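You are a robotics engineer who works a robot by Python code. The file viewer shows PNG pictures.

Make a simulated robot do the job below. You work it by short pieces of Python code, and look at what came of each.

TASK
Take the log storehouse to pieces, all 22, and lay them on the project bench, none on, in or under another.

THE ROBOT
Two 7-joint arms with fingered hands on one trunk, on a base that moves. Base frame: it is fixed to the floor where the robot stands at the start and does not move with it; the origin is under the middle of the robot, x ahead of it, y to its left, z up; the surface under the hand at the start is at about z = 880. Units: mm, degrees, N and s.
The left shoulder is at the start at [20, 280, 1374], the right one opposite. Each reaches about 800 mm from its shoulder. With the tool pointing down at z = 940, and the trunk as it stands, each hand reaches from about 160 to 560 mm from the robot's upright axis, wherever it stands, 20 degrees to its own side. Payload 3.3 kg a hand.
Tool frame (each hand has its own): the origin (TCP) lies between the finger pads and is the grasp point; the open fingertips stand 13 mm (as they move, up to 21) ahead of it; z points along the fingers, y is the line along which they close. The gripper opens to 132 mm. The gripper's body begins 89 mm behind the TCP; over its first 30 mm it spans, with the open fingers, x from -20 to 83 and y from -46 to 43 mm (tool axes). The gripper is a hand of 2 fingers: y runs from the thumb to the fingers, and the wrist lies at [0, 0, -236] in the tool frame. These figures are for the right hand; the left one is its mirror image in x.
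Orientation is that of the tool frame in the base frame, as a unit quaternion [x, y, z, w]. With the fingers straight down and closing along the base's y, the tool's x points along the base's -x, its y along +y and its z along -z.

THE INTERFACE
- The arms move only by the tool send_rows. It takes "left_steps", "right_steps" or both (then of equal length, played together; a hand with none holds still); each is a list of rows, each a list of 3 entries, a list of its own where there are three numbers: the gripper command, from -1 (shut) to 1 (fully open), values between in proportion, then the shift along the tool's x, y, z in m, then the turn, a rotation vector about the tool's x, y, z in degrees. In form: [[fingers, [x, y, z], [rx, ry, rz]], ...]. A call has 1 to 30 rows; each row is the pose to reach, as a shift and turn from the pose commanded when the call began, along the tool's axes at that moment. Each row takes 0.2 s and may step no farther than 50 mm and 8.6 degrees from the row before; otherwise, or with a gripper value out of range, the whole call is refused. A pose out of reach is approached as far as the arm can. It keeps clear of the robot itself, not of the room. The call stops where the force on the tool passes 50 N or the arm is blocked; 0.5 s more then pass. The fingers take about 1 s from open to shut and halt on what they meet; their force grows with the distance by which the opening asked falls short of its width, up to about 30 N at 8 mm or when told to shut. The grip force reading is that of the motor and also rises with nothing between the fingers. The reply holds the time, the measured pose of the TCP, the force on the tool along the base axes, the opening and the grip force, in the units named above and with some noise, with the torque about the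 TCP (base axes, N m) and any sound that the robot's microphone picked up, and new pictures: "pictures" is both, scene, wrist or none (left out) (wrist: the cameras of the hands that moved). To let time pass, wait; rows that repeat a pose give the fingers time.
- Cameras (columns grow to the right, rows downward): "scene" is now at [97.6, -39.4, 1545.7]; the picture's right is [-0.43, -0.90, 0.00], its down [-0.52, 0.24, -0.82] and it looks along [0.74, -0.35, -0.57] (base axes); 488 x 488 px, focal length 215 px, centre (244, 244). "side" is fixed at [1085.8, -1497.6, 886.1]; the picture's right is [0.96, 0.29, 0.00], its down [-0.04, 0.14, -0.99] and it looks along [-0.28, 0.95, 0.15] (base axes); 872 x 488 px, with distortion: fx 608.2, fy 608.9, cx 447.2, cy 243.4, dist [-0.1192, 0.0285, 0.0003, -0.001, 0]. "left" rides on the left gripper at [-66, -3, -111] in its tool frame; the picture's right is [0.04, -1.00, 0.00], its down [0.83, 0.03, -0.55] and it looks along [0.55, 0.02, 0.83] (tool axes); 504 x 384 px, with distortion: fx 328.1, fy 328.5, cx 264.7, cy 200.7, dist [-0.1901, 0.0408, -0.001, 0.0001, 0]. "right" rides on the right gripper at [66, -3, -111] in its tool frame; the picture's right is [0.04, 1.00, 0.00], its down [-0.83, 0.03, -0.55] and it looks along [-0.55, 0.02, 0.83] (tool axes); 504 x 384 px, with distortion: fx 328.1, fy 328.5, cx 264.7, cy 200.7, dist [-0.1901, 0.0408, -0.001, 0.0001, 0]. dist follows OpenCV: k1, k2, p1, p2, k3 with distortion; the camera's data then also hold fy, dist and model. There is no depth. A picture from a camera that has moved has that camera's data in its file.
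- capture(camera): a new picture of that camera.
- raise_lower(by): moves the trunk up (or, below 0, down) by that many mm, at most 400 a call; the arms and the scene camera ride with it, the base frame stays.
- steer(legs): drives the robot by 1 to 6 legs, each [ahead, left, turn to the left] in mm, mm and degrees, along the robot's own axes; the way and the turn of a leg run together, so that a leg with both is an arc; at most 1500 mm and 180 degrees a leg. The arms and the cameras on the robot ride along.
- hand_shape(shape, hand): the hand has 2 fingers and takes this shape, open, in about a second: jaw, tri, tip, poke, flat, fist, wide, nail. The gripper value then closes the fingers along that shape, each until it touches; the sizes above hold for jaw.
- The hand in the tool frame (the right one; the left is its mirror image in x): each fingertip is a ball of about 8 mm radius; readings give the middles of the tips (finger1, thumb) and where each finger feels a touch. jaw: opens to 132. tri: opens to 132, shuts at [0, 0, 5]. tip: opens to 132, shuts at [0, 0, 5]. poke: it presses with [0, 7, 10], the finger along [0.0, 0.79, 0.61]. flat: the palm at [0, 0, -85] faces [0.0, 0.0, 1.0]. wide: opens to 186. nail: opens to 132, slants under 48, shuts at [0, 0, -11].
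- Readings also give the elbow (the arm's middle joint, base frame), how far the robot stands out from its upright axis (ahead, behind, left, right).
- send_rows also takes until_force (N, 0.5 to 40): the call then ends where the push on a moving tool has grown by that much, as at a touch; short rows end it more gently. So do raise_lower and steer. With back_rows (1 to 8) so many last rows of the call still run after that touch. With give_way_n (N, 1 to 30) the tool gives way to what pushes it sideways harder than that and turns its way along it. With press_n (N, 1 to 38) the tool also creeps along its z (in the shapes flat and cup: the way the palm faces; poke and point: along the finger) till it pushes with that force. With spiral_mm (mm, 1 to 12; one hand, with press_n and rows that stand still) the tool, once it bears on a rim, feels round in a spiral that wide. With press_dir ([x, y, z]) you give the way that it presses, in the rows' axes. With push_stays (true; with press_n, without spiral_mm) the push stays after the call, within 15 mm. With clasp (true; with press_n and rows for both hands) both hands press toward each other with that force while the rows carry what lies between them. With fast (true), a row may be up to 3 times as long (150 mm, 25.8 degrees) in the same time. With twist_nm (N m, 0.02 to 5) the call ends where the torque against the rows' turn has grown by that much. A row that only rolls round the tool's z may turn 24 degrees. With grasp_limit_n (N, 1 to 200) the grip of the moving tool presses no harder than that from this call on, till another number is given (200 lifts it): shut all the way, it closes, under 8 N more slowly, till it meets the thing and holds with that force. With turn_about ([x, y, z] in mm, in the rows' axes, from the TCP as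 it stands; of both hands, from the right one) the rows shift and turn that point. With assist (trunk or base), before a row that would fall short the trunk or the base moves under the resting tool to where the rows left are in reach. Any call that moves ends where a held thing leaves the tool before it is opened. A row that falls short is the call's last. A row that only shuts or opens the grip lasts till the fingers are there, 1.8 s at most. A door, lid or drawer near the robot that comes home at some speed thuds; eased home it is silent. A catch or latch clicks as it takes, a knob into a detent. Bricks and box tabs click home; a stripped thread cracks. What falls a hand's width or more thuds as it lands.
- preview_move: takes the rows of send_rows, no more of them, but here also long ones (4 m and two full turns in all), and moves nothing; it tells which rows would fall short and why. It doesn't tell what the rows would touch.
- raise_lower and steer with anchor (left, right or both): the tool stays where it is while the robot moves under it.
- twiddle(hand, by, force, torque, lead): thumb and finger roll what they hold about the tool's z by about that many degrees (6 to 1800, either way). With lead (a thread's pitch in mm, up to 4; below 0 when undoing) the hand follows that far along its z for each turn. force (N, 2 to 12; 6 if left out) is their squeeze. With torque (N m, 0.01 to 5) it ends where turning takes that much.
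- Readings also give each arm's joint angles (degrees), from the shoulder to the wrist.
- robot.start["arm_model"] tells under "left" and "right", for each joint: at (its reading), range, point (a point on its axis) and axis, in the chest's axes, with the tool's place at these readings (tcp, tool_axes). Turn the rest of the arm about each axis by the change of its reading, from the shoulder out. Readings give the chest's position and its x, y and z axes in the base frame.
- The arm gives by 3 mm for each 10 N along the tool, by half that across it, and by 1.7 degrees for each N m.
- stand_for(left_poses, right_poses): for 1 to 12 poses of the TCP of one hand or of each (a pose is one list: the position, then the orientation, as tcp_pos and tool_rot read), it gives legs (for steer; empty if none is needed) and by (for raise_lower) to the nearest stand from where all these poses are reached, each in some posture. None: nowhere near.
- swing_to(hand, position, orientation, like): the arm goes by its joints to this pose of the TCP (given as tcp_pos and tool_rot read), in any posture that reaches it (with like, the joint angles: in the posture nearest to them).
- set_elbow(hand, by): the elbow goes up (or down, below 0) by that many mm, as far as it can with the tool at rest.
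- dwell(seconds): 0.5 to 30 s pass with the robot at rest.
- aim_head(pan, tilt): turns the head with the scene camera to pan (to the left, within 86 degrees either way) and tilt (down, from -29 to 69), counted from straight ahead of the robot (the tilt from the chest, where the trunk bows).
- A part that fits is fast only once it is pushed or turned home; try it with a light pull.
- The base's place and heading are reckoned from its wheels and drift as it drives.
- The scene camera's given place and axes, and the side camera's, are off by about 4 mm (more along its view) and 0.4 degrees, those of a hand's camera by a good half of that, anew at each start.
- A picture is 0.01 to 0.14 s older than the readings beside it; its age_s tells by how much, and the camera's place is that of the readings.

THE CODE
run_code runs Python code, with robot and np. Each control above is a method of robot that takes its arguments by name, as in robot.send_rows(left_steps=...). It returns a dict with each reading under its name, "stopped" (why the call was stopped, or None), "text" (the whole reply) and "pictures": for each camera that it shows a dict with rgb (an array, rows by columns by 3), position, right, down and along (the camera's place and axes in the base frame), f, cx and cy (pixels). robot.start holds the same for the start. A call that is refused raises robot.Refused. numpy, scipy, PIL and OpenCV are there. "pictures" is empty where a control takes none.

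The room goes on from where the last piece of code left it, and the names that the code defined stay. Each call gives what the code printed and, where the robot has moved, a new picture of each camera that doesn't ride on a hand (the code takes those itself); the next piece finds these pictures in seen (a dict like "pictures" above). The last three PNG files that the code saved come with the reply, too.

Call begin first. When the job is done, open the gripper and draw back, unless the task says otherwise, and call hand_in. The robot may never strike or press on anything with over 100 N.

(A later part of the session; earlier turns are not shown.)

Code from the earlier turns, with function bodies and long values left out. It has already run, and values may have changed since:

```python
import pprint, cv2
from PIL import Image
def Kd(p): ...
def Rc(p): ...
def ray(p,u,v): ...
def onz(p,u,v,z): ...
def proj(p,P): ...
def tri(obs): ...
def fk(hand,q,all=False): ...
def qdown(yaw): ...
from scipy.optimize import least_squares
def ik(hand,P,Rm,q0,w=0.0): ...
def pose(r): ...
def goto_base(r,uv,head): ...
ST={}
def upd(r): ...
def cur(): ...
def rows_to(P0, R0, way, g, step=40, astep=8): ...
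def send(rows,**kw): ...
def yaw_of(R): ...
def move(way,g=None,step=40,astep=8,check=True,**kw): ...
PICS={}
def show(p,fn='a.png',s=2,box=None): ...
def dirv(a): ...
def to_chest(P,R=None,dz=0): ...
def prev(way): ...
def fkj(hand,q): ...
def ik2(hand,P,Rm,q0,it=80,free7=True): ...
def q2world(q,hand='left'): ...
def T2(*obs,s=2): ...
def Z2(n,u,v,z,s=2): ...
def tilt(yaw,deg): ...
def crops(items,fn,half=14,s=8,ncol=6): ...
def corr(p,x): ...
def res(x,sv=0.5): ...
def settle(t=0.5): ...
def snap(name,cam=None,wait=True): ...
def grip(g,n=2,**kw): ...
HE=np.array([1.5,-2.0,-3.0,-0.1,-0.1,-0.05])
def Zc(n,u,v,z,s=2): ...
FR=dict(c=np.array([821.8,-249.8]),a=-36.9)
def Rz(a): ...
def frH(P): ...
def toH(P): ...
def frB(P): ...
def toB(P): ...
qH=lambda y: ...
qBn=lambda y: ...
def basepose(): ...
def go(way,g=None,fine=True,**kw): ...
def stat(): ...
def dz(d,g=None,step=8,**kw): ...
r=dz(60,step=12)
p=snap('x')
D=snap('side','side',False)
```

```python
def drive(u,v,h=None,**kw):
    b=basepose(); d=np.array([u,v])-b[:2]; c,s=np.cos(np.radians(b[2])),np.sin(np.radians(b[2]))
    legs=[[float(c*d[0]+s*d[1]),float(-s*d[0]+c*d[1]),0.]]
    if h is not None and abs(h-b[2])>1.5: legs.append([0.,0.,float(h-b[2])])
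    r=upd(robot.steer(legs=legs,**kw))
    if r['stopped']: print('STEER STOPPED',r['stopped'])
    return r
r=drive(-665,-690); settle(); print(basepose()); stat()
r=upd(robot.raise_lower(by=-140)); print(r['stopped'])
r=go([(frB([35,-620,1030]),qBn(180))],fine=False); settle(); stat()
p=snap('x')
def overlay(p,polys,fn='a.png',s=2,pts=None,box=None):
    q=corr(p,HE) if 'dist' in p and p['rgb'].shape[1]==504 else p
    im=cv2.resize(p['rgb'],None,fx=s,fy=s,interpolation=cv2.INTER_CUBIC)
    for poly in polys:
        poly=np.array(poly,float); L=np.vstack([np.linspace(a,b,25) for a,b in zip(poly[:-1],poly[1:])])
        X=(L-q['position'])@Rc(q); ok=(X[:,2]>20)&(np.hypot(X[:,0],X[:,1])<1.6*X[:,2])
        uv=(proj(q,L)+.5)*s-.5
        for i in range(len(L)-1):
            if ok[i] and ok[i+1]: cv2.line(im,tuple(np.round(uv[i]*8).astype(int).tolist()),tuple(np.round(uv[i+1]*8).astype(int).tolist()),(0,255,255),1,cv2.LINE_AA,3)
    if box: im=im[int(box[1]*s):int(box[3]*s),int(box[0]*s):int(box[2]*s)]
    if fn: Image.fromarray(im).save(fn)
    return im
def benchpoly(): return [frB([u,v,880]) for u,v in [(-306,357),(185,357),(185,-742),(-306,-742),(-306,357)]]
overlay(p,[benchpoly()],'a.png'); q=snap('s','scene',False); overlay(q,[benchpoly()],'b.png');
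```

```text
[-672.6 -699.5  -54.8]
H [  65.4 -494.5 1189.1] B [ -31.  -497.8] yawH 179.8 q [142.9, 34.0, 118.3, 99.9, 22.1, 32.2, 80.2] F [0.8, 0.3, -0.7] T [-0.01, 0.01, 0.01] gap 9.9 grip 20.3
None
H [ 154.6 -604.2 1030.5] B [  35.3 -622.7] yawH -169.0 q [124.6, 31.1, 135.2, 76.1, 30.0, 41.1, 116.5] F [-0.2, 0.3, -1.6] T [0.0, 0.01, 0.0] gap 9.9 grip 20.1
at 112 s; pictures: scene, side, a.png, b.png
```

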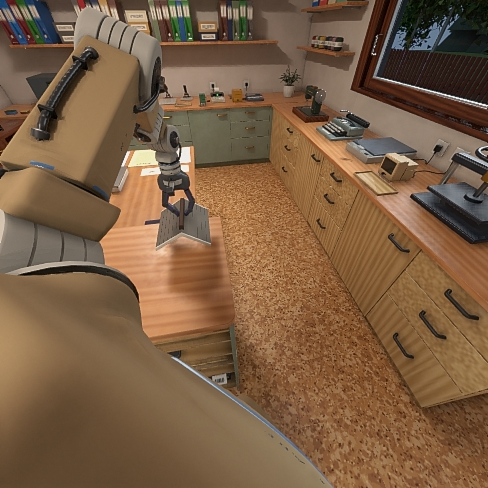

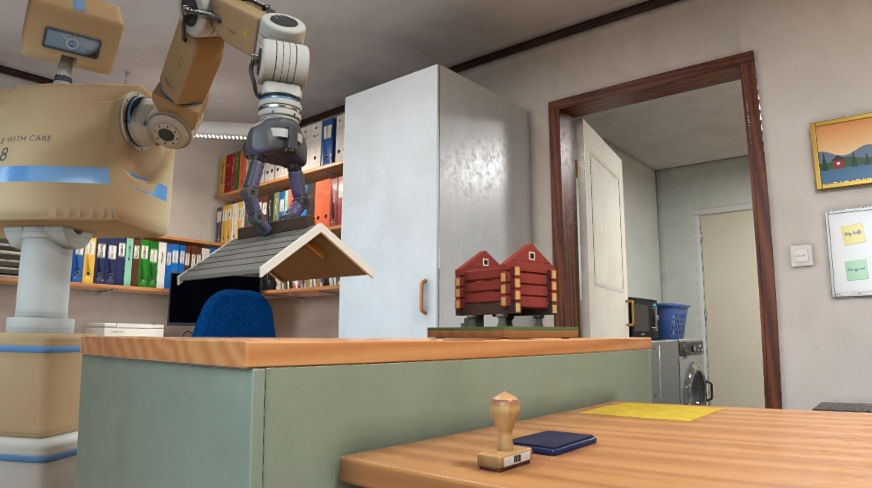

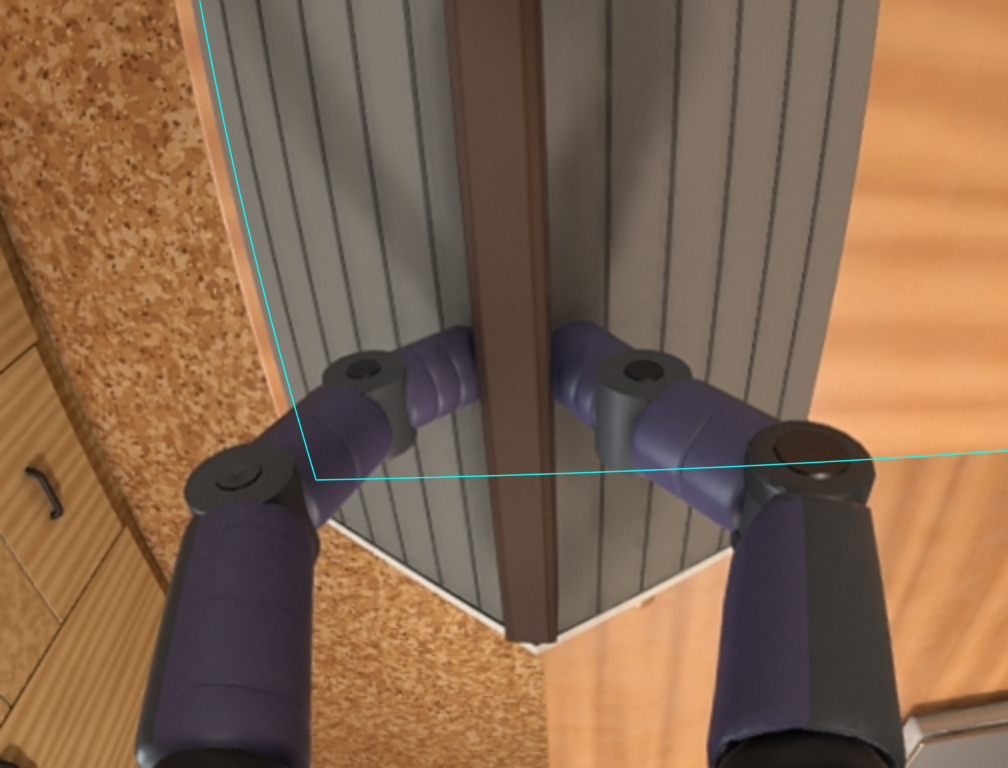

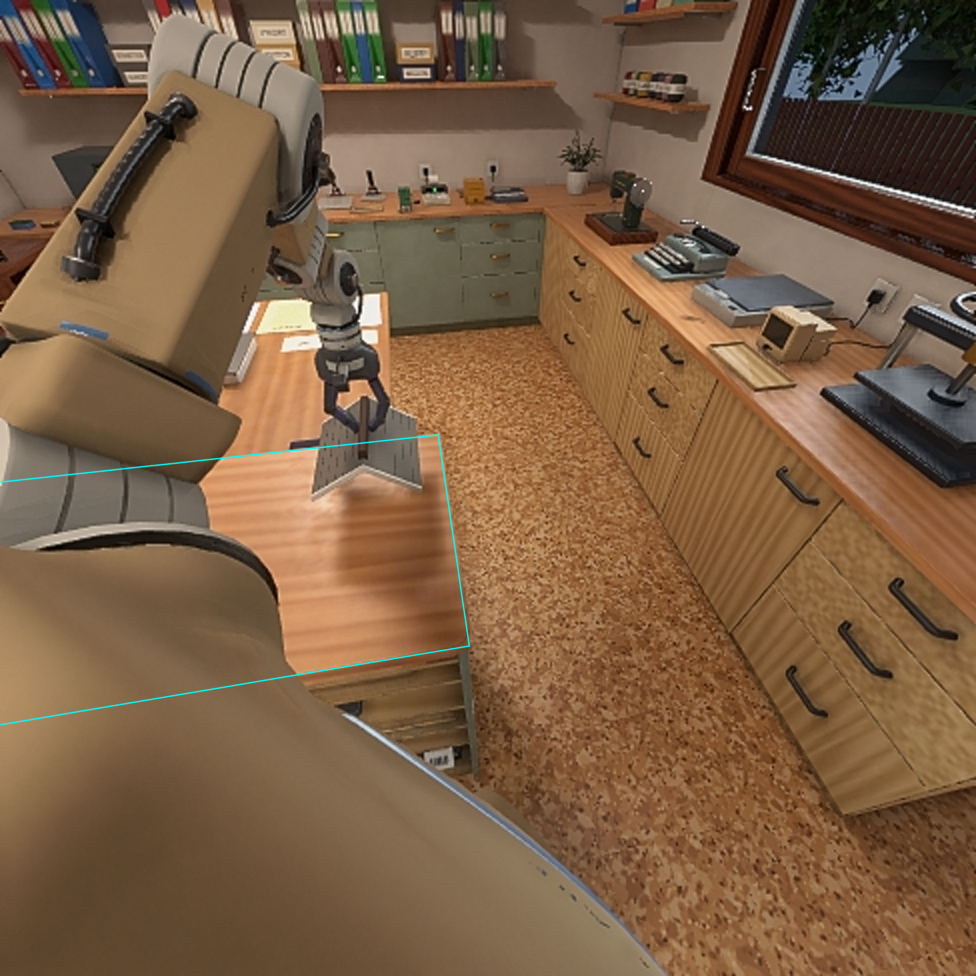

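```python
r=go([(frB([45,-625,975]),qBn(180))],fine=False); settle(); stat()
r=dz(-26,step=2,until_force=2.5); settle(1); stat(); print(ST['left_mean force'])
D=snap('side','side',False); show(D,'b.png',4,(160,220,400,370))
```

```text
H [ 165.9 -602.2  974.5] B [  46.9 -622.9] yawH -169.0 q [111.6, 33.7, 136.6, 66.4, 38.2, 37.1, 124.2] F [-0.6, -0.3, -1.5] T [0.04, -0.01, 0.01] gap 9.9 grip 20.1
STOPPED: stopped in row 12 (left hand): the force on the tool changed by as much as was asked; the commanded pose now lies on the row's line, as far along as the tool got
H [ 166.  -603.3  954.8] B [  46.7 -624. ] yawH -169.0 q [104.1, 33.3, 133.6, 61.3, 46.9, 32.7, 131.6] F [0.3, 1.0, 1.6] T [-0.08, 0.01, -0.01] gap 9.4 grip 20.5
[0.03, 0.52, 0.29]
at 118 s; pictures: scene, side, b.png
```

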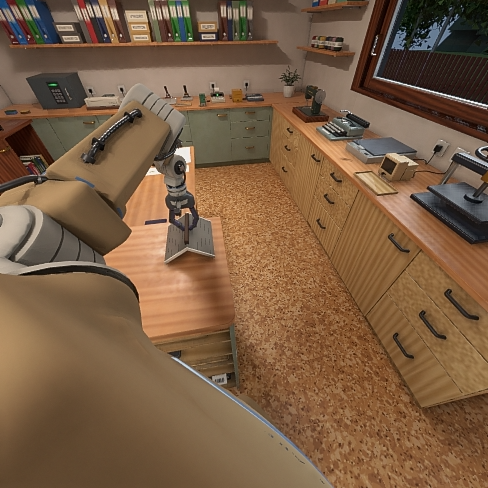

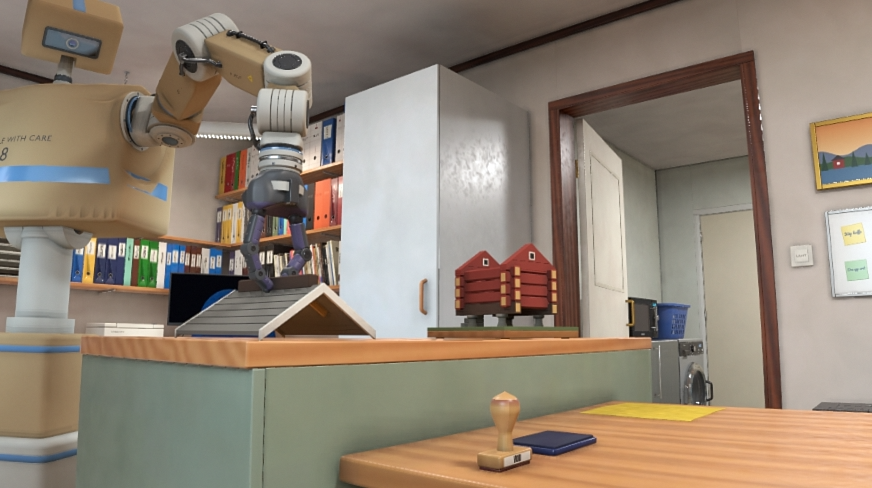

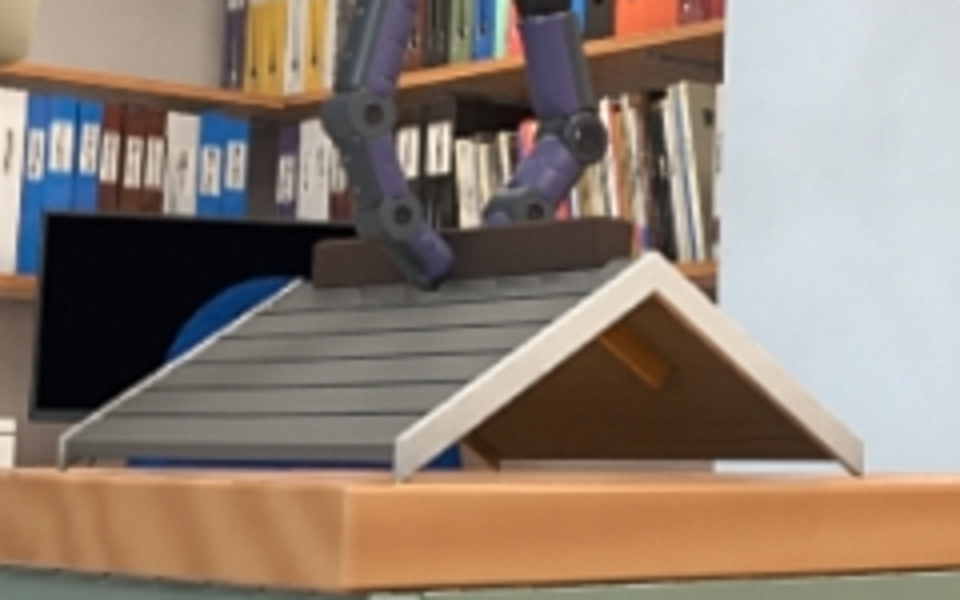

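```python
r=grip(-0.45,3); settle(); r=dz(90,step=15); settle(); stat()
r=go([(frB([0,-625,1060]),qBn(150))],fine=False)
ims=[]
for sh in ['jaw','tip','nail']:
    upd(robot.hand_shape(shape=sh,hand='left')); grip(-0.6,3); settle()
    D=snap('side','side',False); P,R=cur(); print(sh,ST['left_finger_gap'],ST['left_fingertips'])
    ims.append(D['rgb'][130:270,195:335])
upd(robot.hand_shape(shape='jaw',hand='left')); grip(-0.45)
im=np.hstack(ims); show(im,'b.png',3.8)
```

```text
H [ 164.7 -602.8 1044.5] B [  45.6 -623.2] yawH -169.0 q [118.6, 29.7, 124.7, 67.5, 50.7, 40.1, 130.9] F [0.3, 0.3, 0.3] T [0.01, 0.0, 0.02] gap 36.8 grip 0.1
jaw 25.9 [[0.6, 20.1, 4.6], [0.0, -22.1, 4.7]]
tip 26.6 [[0.1, 21.7, 5.4], [0.0, -21.7, 5.0]]
nail 28.4 [[-0.3, 22.6, -10.4], [0.3, -21.4, -10.9]]
at 140 s; pictures: scene, side, b.png
```

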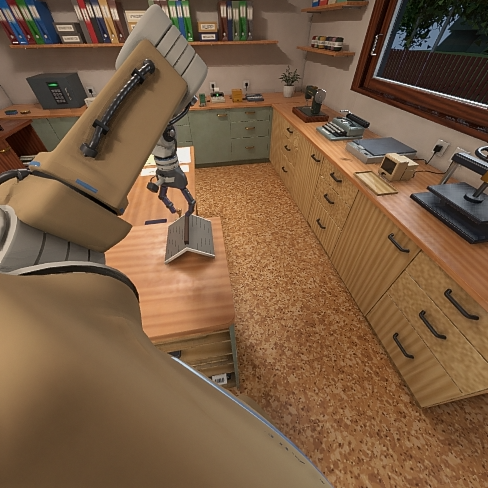

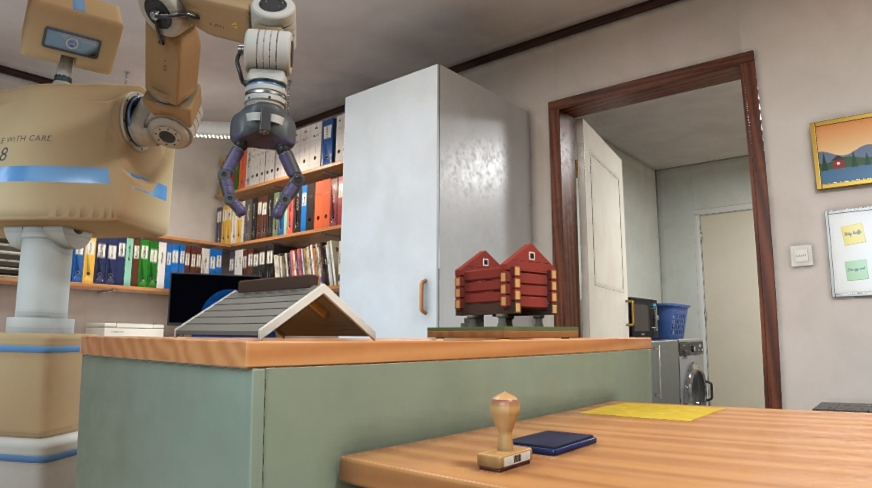

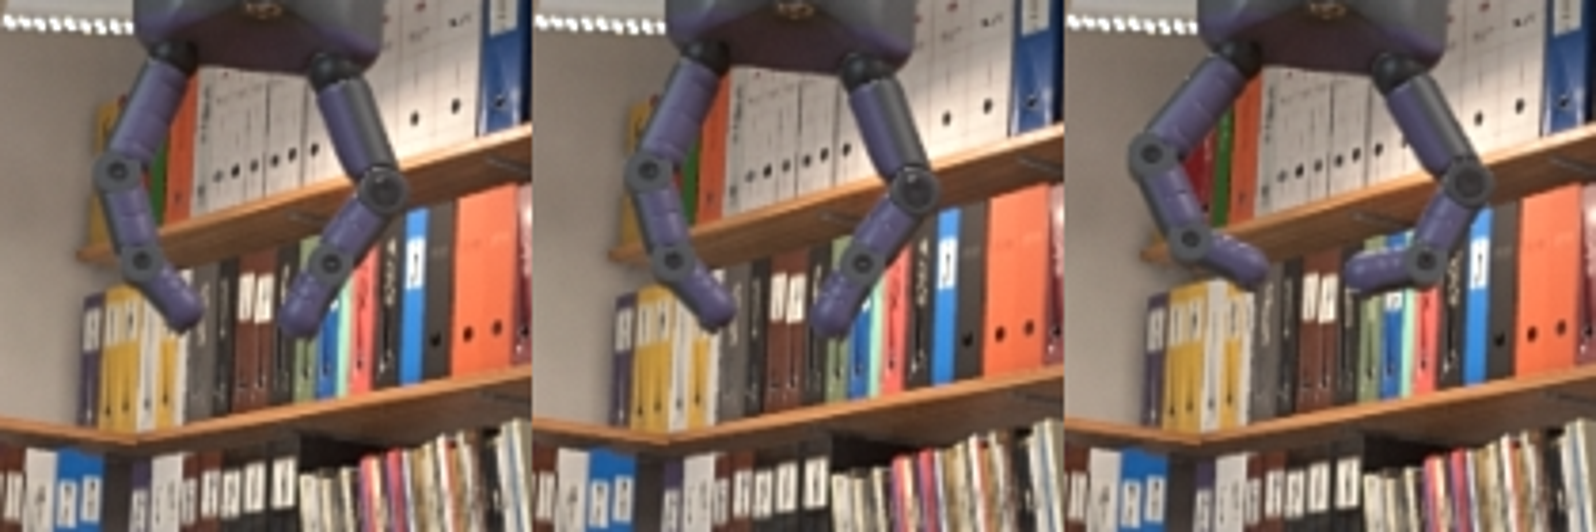

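```python
r=go([(frB([-40,-540,1160]),qBn(169))],fine=False); grip(1,1)
r=drive(-652,-180); settle(); print(basepose()); stat()
r=go([(frH([-60,0,1150]),qH(180))],fine=False); stat()
PL=dict(x0=-131.,x1=108.,y0=-109.,y1=109.,z=901.)
def platepoly(): return [frH([x,y,PL['z']]) for x,y in [(PL['x0'],PL['y0']),(PL['x1'],PL['y0']),(PL['x1'],PL['y1']),(PL['x0'],PL['y1']),(PL['x0'],PL['y0'])]]
p=snap('c1'); overlay(p,[platepoly()],'a.png');
```

```text
[-649.7 -170.6  -54.7]
H [ -11.6  -20.6 1157.2] B [-15.4 -18. ] yawH -179.8 q [134.0, 16.3, 95.2, 97.3, 64.0, 38.3, 102.8] F [-0.2, 0.4, 0.3] T [0.02, 0.0, -0.03] gap 131.5 grip 0.0
H [ -60.1    2.1 1151.1] B [-58.6  13.7] yawH -179.9 q [132.8, 14.2, 87.9, 110.4, 64.3, 33.9, 90.1] F [0.4, 1.2, 0.1] T [0.0, -0.02, 0.0] gap 131.5 grip 0.0
at 149 s; pictures: scene, side, a.png
```

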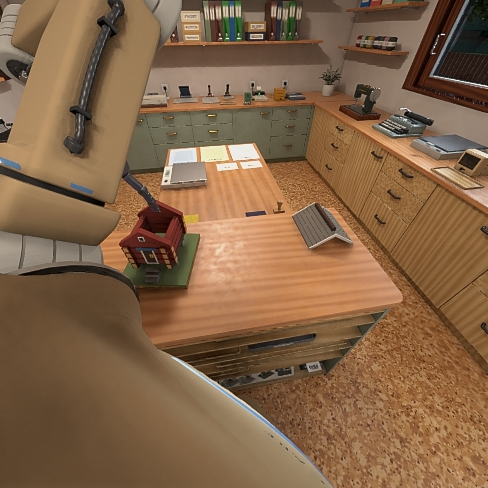

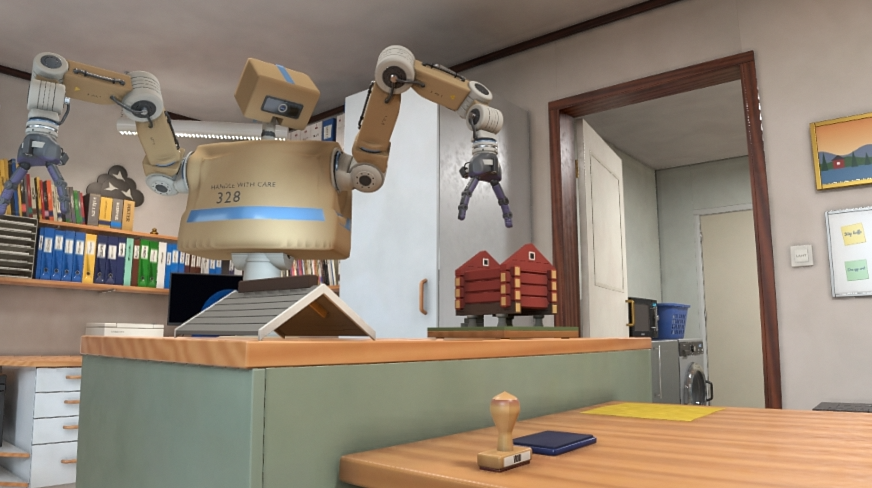

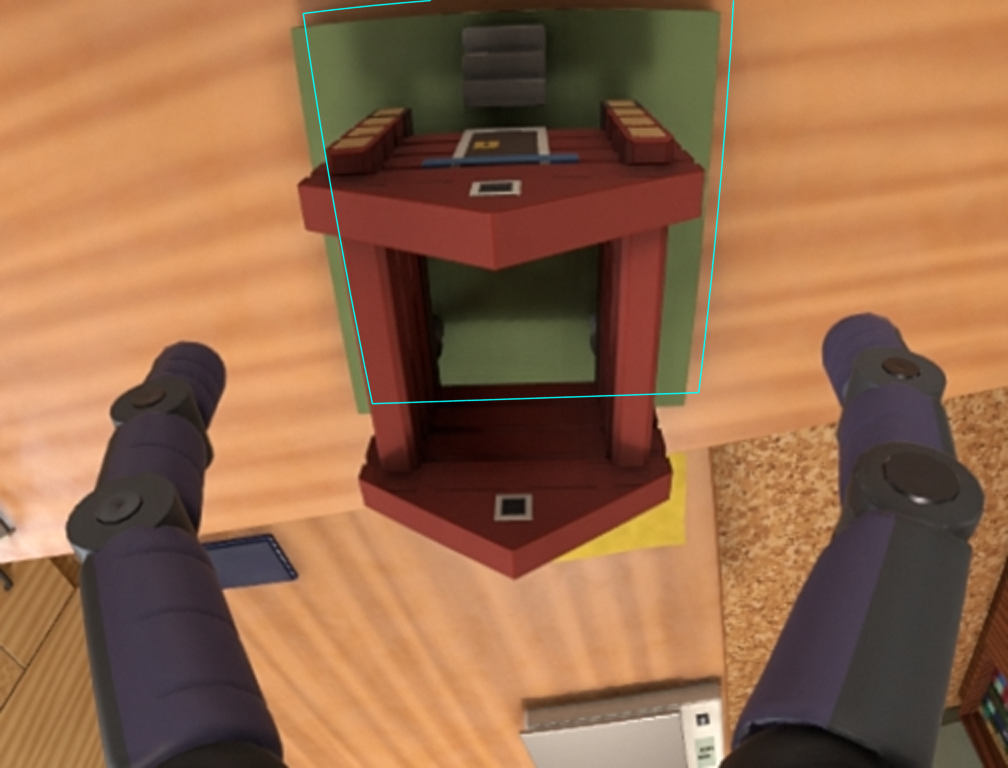

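```python
for nm,P,y in [('c2',[-110,0,1130],180),('c3',[0,80,1150],90),('c4',[0,130,1080],90),('c5',[55,0,1150],0),('c6',[0,-80,1150],-90),('c7',[0,-125,1090],-90)]:
    P=np.array(P,float); way=[(frH(P),qH(y))]
    if nm in('c5',): way=[(frH([0,100,1150]),qH(70))]+way
    if nm=='c4': way=[(frH([0,130,1150]),qH(y))]+way
    if nm=='c7': way=[(frH([0,-125,1150]),qH(y))]+way
    try: go(way,fine=False)
    except RuntimeError as e: print(nm,str(e)[:200]); continue
    snap(nm); stat()
go([(frH([0,-110,1150]),qH(-90))],fine=False)
have=[n for n in ['c2','c3','c4','c5','c6','c7'] if n in PICS]
for fn,ns in zip('abc',[have[:2],have[2:4],have[4:]]):
    if ns: show(np.hstack([PICS[n]['rgb'] for n in ns]),fn+'.png',2)
```

```text
H [-110.     0.7 1130. ] B [-107.9   21.8] yawH 179.6 q [129.5, 12.0, 84.2, 124.7, 63.2, 28.4, 77.5] F [-0.2, -0.2, -0.2] T [-0.01, 0.0, 0.0] gap 131.5 grip 0.1
H [   0.8   79.2 1148.8] B [16.  77.6] yawH 90.1 q [136.6, 34.6, 88.6, 79.7, 68.5, 40.7, 10.9] F [0.8, -0.3, 0.4] T [0.04, 0.01, -0.04] gap 131.5 grip 0.0
H [   1.7  129.5 1078.9] B [ 26.6 126.8] yawH 90.0 q [130.7, 46.8, 92.9, 73.1, 63.9, 34.9, 6.1] F [0.2, 0.0, -0.1] T [0.01, 0.02, -0.01] gap 131.5 grip 0.1
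H [  53.9    1.  1149.5] B [53.1 -9.3] yawH 0.4 q [131.6, 30.5, 99.9, 70.2, 70.5, 43.3, -61.4] F [-0.5, 0.1, 0.4] T [0.0, -0.02, 0.03] gap 131.5 grip 0.1
H [  -1.4  -79.7 1150.4] B [-16.7 -78. ] yawH -90.4 q [128.8, 10.0, 98.4, 96.2, 69.4, 35.7, -156.7] F [-0.9, 0.3, 0.6] T [-0.04, -0.01, -0.01] gap 131.5 grip 0.1
H [   0.2 -126.4 1091.9] B [ -24.1 -124.1] yawH -90.3 q [121.0, 5.9, 106.8, 98.8, 65.4, 27.0, -152.8] F [0.3, 0.0, 0.4] T [0.02, -0.02, 0.03] gap 131.5 grip 0.1
at 169 s; pictures: scene, side
```

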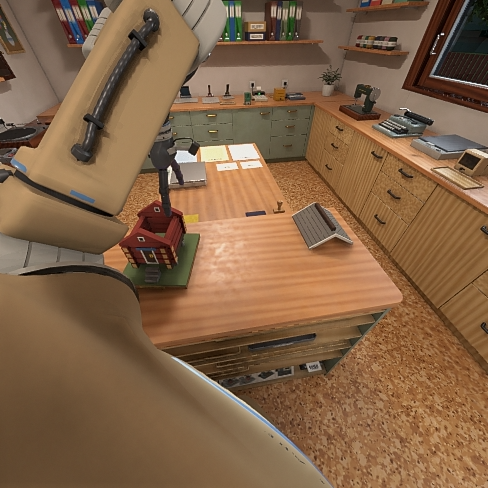

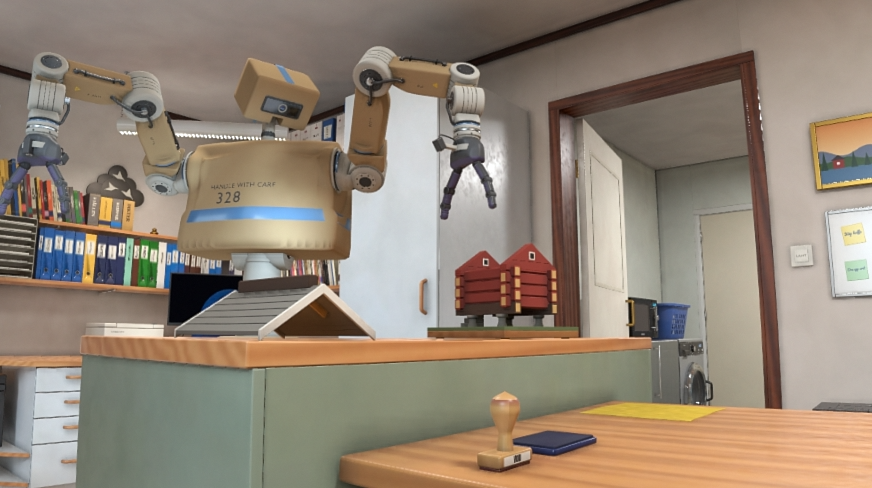

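```python
import os
print(have,os.getcwd(),os.listdir('.'))
show(np.hstack([PICS[n]['rgb'] for n in ['c2','c3']]),'a.png',2)
show(np.hstack([PICS[n]['rgb'] for n in ['c4','c5']]),'b.png',2)
show(np.hstack([PICS[n]['rgb'] for n in ['c6','c7']]),'c.png',2)
```

```text
['c2', 'c3', 'c4', 'c5', 'c6', 'c7'] /workdir/runs/start0 ['now.json', '.link', '.new', 'a.png', '.mark', 'c.png', '.shown', 'printed.txt', 'pics', 'b.png']
at 169 s; pictures: none, as the robot has not moved
```

```python
show(np.hstack([PICS[n]['rgb'] for n in ['c2','c3']]),'a.png',1.5)
show(np.hstack([PICS[n]['rgb'] for n in ['c4','c5']]),'b.png',1.5)
show(np.hstack([PICS[n]['rgb'] for n in ['c6','c7']]),'c.png',1.5)
```

```text
at 169 s; pictures: a.png, b.png, c.png
```

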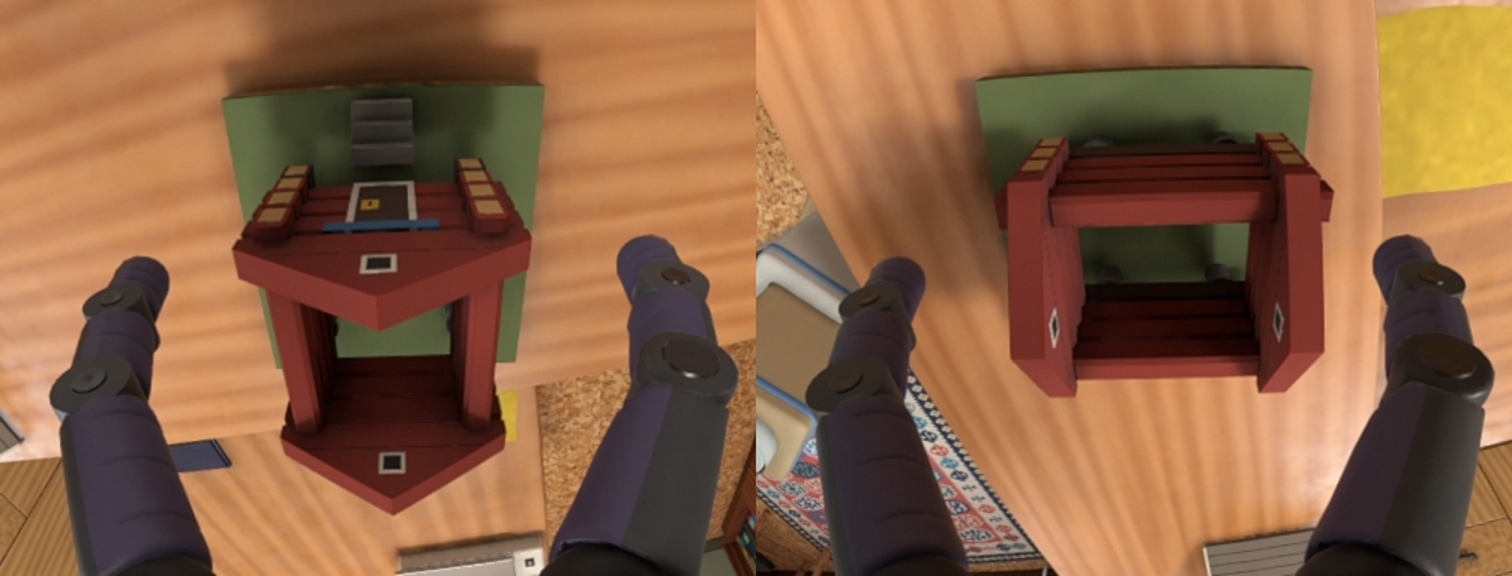

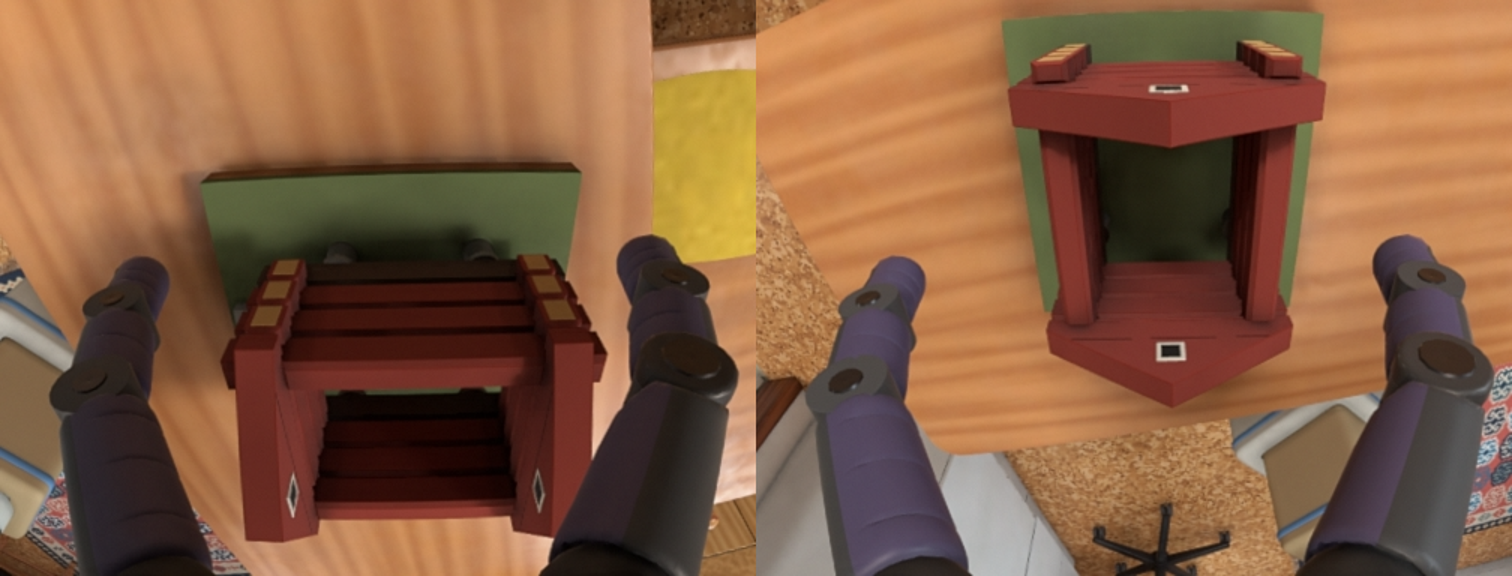

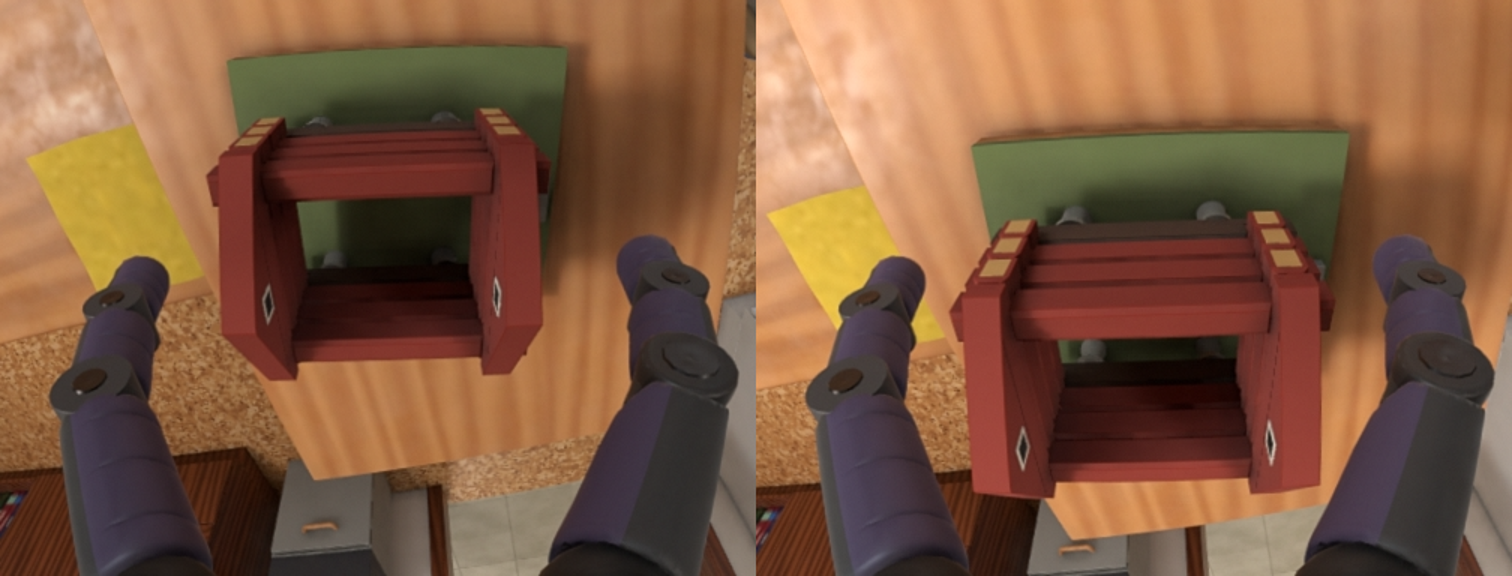

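```python
from scipy.ndimage import map_coordinates, gaussian_filter
PL['t']=4.
def rays(p,uv):
    K,d=Kd(p); x=cv2.undistortPointsIter(np.array(uv,float).reshape(-1,1,2),K,d,None,None,(3,50,1e-9))[:,0]
    return np.c_[x,np.ones(len(x))]
def edge_meas(p,W=14,n=40):
    q=corr(p,HE); im=gaussian_filter(p['rgb'].astype(float),(0.6,0.6,0)); gr=(im[...,1]-im[...,0])/(im[...,1]+im[...,0]+10); br=im[...,0]
    out=[]; cam=toH(q['position'])
    E=[(0,PL['x0'],-1),(0,PL['x1'],1),(1,PL['y0'],-1),(1,PL['y1'],1)]
    for k,(ax,c,sg) in enumerate(E):
        lo,hi=(PL['y0'],PL['y1']) if ax==0 else (PL['x0'],PL['x1'])
        face=sg*(cam[ax]-c)>0
        z=PL['z']-(PL['t'] if face else 0)
        ts=np.linspace(lo+8,hi-8,n); A=np.zeros((n,3));A[:,ax]=c;A[:,1-ax]=ts;A[:,2]=z; Bq=A.copy();Bq[:,ax]+=sg
        a=proj(q,[frH(x) for x in A]); b=proj(q,[frH(x) for x in Bq])
        for ai,bi in zip(a,b):
            d=(bi-ai)/np.linalg.norm(bi-ai); s=np.arange(-W-4,W+4.01,0.5); pts=ai+np.outer(s,d)
            ok=(pts[:,0]>1)&(pts[:,0]<502)&(pts[:,1]>1)&(pts[:,1]<382)
            if ok.sum()<24: continue
            pts=pts[ok]
            g=map_coordinates(gr,pts[:,::-1].T,order=1); bb=map_coordinates(br,pts[:,::-1].T,order=1)
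            gg=map_coordinates(im[...,1]-im[...,0],pts[:,::-1].T,order=1); G1=map_coordinates(im[...,1],pts[:,::-1].T,order=1)
            idx=[i for i in range(7,len(g)-8) if g[i]>-0.04>=g[i+1] and g[i-7:i-3].min()>0.03 and g[i+5:i+8].max()<-0.08 and g[i+5:i+8].min()>-0.30 and bb[i+7]>55]
            if len(idx)!=1: continue
            i=idx[0]; mid=(gg[i-6]+gg[i+6])/2
            js=[j for j in range(i-6,i+6) if gg[j]>mid>=gg[j+1]]
            if not js: continue
            j=js[0]; f=(gg[j]-mid)/(gg[j]-gg[j+1]); out.append((k,face,*(pts[j]+f*(pts[j+1]-pts[j]))))
    return np.array(out)
def edge_res(q,M,X,c,a,pl):
    r=X@Rc(q).T; z=pl['z']-pl['t']*M[:,1]; P=q['position']+r*((z-q['position'][2])/r[:,2])[:,None]
    L=(P-np.r_[c,0])@Rz(a); k=M[:,0].astype(int)
    return np.where(k<2,L[:,0],L[:,1])-np.array([pl['x0'],pl['x1'],pl['y0'],pl['y1']])[k]
def reloc(ps,W=(22,6),verbose=True):
    if isinstance(ps,dict): ps=[ps]
    c0,a0=FR['c'].copy(),FR['a']
    for w in W:
        Ms=[edge_meas(p,w) for p in ps]; Xs=[rays(p,M[:,2:]) for p,M in zip(ps,Ms)]
        f=lambda x:np.concatenate([edge_res(corr(p,HE),M,X,x[:2],x[2],PL) for p,M,X in zip(ps,Ms,Xs)])
        s=least_squares(f,np.r_[FR['c'],FR['a']],loss='soft_l1',f_scale=0.7)
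        FR['c']=s.x[:2];FR['a']=s.x[2]
    k=np.concatenate([M[:,0] for M in Ms]).astype(int)
    if verbose: print('reloc shift',(FR['c']-c0)@Rz(FR['a'])[:2,:2],'da %.2f'%(FR['a']-a0),'n',np.bincount(k,minlength=4),'edge res',np.array([np.median(s.fun[k==i]) if (k==i).any() else np.nan for i in range(4)]),'mad %.2f'%np.median(np.abs(s.fun)))
    return Ms
cv=['c1','c2','c3','c4','c5','c6','c7']
Ms=reloc([PICS[n] for n in cv])
# yellow end centroids
def yellows(p):
    im=p['rgb'].astype(float); R_,G_,B_=im[...,0],im[...,1],im[...,2]
    m=((G_/(R_+1)>0.58)&(G_/(R_+1)<0.9)&(B_/(G_+1)<0.72)&(R_>60)).astype(np.uint8)
    n,lab,st,ce=cv2.connectedComponentsWithStats(m,connectivity=4)
    return [(ce[i],st[i,4]) for i in range(1,n) if 25<st[i,4]<900]
ims=[]
for n,M in zip(cv,Ms):
    im=overlay(PICS[n],[platepoly()],None,1)
    for m in M: cv2.circle(im,(int(m[2]+.5),int(m[3]+.5)),1,(255,0,255),-1)
    for c,a in yellows(PICS[n]): cv2.circle(im,(int(c[0]+.5),int(c[1]+.5)),1,(0,0,255),-1)
    ims.append(im[:300,70:450])
ims.append(ims[0]*0)
Image.fromarray(np.vstack([np.hstack(ims[:4]),np.hstack(ims[4:])])).save('a.png')
```

```text
reloc shift [ 7.2 -7.2] da -0.34 n [ 30  52 138 152] edge res [ 0.1 -0.2  0.4 -0.5] mad 0.84
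at 169 s; pictures: a.png
```

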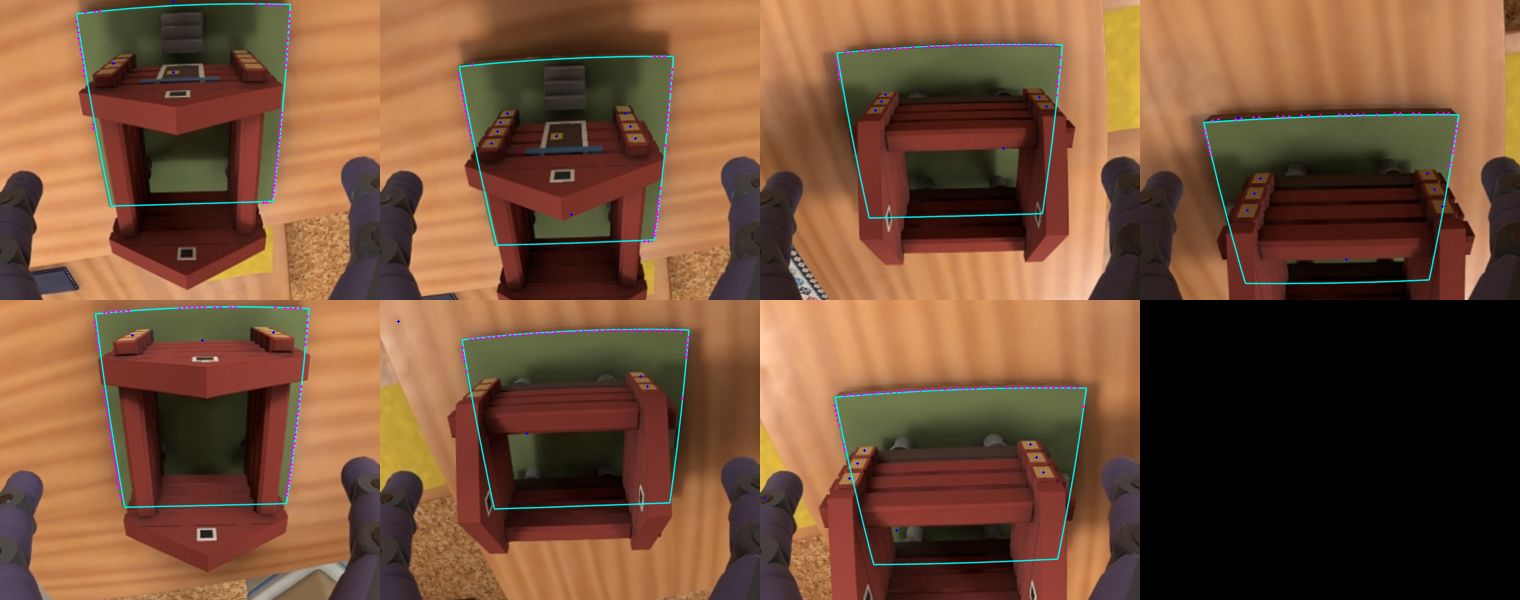

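```python
def px(u,v,s): return (u+.5)/s-.5,(v+.5)/s-.5
TP={'FO':[('c1',*px(491,213,2)),('c2',*px(375,295,1.5)),('c3',*px(255,358,1.5)),('c4',*px(244,541,1.5)),('c5',*px(416,408,1.5)),('c6',*px(542,325,1.5)),('c7',*px(564,486,1.5))],
'FI':[('c1',*px(495,269,2)),('c2',*px(379,331,1.5)),('c3',*px(289,359,1.5)),('c4',*px(286,542,1.5)),('c5',*px(416,384,1.5)),('c6',*px(510,328,1.5)),('c7',*px(526,490,1.5))],
'BI':[('c1',*px(516,548,2)),('c2',*px(393,497,1.5)),('c3',*px(535,353,1.5)),('c5',*px(416,148,1.5)),('c6',*px(253,333,1.5)),('c7',*px(255,494,1.5))],
'BO':[('c1',*px(515,579,2)),('c2',*px(393,515,1.5)),('c3',*px(567,350,1.5)),('c5',*px(414,110,1.5)),('c6',*px(220,334,1.5)),('c7',*px(215,492,1.5))]}
Xs=[rays(PICS[n],M[:,2:]) for n,M in zip(cv,Ms)]
X0=np.array([tri([(PICS[n],u,v) for n,u,v in TP[k]])[0] for k in TP])
def res(x,sv):
    he=x[:6]; c=x[6:8]; a=x[8]; pl=dict(x0=-131,x1=x[9],y0=-x[10],y1=x[10],z=x[11],t=x[12]); X=x[13:25].reshape(-1,3); dv=x[25:].reshape(-1,3)
    C={}
    for i,n in enumerate(cv):
        C[n]=corr(PICS[n],he); C[n]['position']=C[n]['position']+dv[i]
    out=[edge_res(C[n],M,Xr,c,a,pl)/1.0 for n,M,Xr in zip(cv,Ms,Xs)]
    o2=[(proj(C[n],Xk)[0]-[u,v])/0.6 for k,Xk in zip(TP,X) for n,u,v in TP[k]]
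    return np.concatenate(out+o2+[he[:3]/2.5,he[3:]/.3,dv.ravel()/sv,[(x[12]-4)/1.5]])
for sv in (0.05,0.5):
    s=least_squares(res,np.r_[HE,FR['c'],FR['a'],108,109,901,4,X0.ravel(),np.zeros(21)],args=(sv,),loss='soft_l1',x_scale='jac')
    ne=sum(len(M) for M in Ms)
    print(np.round(s.x[:13],2).tolist(),'edge mad',np.median(np.abs(s.fun[:ne])),'pt rms',np.sqrt(np.mean(s.fun[ne:ne+52]**2))*.6,s.x[25:])
    for k,Xk in zip(TP,s.x[13:25].reshape(-1,3)): print(k,(Xk-np.r_[s.x[6:8],0])@Rz(s.x[8]))
for he in (np.zeros(6),HE,s.x[:6]):
    p=PICS['c2'];P,R=p['tcp']; print(proj(corr(p,he),[P+R.apply(t) for t in [[0,74,5],[0,-74.5,5]]])*1.5)
show(PICS['c2'],'a.png',3)
```

```text
[1.7, -2.77, -2.22, 0.23, 0.09, -0.09, 822.0, -259.01, -37.35, 110.98, 110.31, 897.39, 3.17] edge mad 0.1977850163554038 pt rms 1.2726982459923668 [ 0. -0.  0.  0.  0.  0.  0.  0. -0. -0.  0.  0. -0.  0. -0. -0. -0. -0.  0.  0. -0.]
FO [ -77.8    0.3 1071.5]
FI [ -60.     0.4 1071.9]
BI [  63.3    0.3 1071.9]
BO [  79.7    0.4 1072.2]
[2.14, -2.37, -1.38, 0.14, -0.0, -0.02, 822.92, -259.81, -37.47, 108.47, 109.63, 899.87, 4.08] edge mad 0.09194750024437326 pt rms 1.0914809036513304 [-0.  -0.2  0.5  0.5 -0.1  0.2  0.6  0.4 -0.  -0.2  0.1  0.8 -0.4  0.1 -0.  -0.5 -0.7 -0.8  0.1  0.2 -1.2]
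FO [ -78.4    0.2 1072.4]
FI [ -60.6    0.3 1072.8]
BI [  61.3    0.2 1072.2]
BO [  79.     0.2 1072.4]
[[139.6 281.8]
 [658.8 263.3]]
[[141.  288. ]
 [650.  270.3]]
[[135.4 291.2]
 [649.8 273.1]]
at 169 s; pictures: a.png
```

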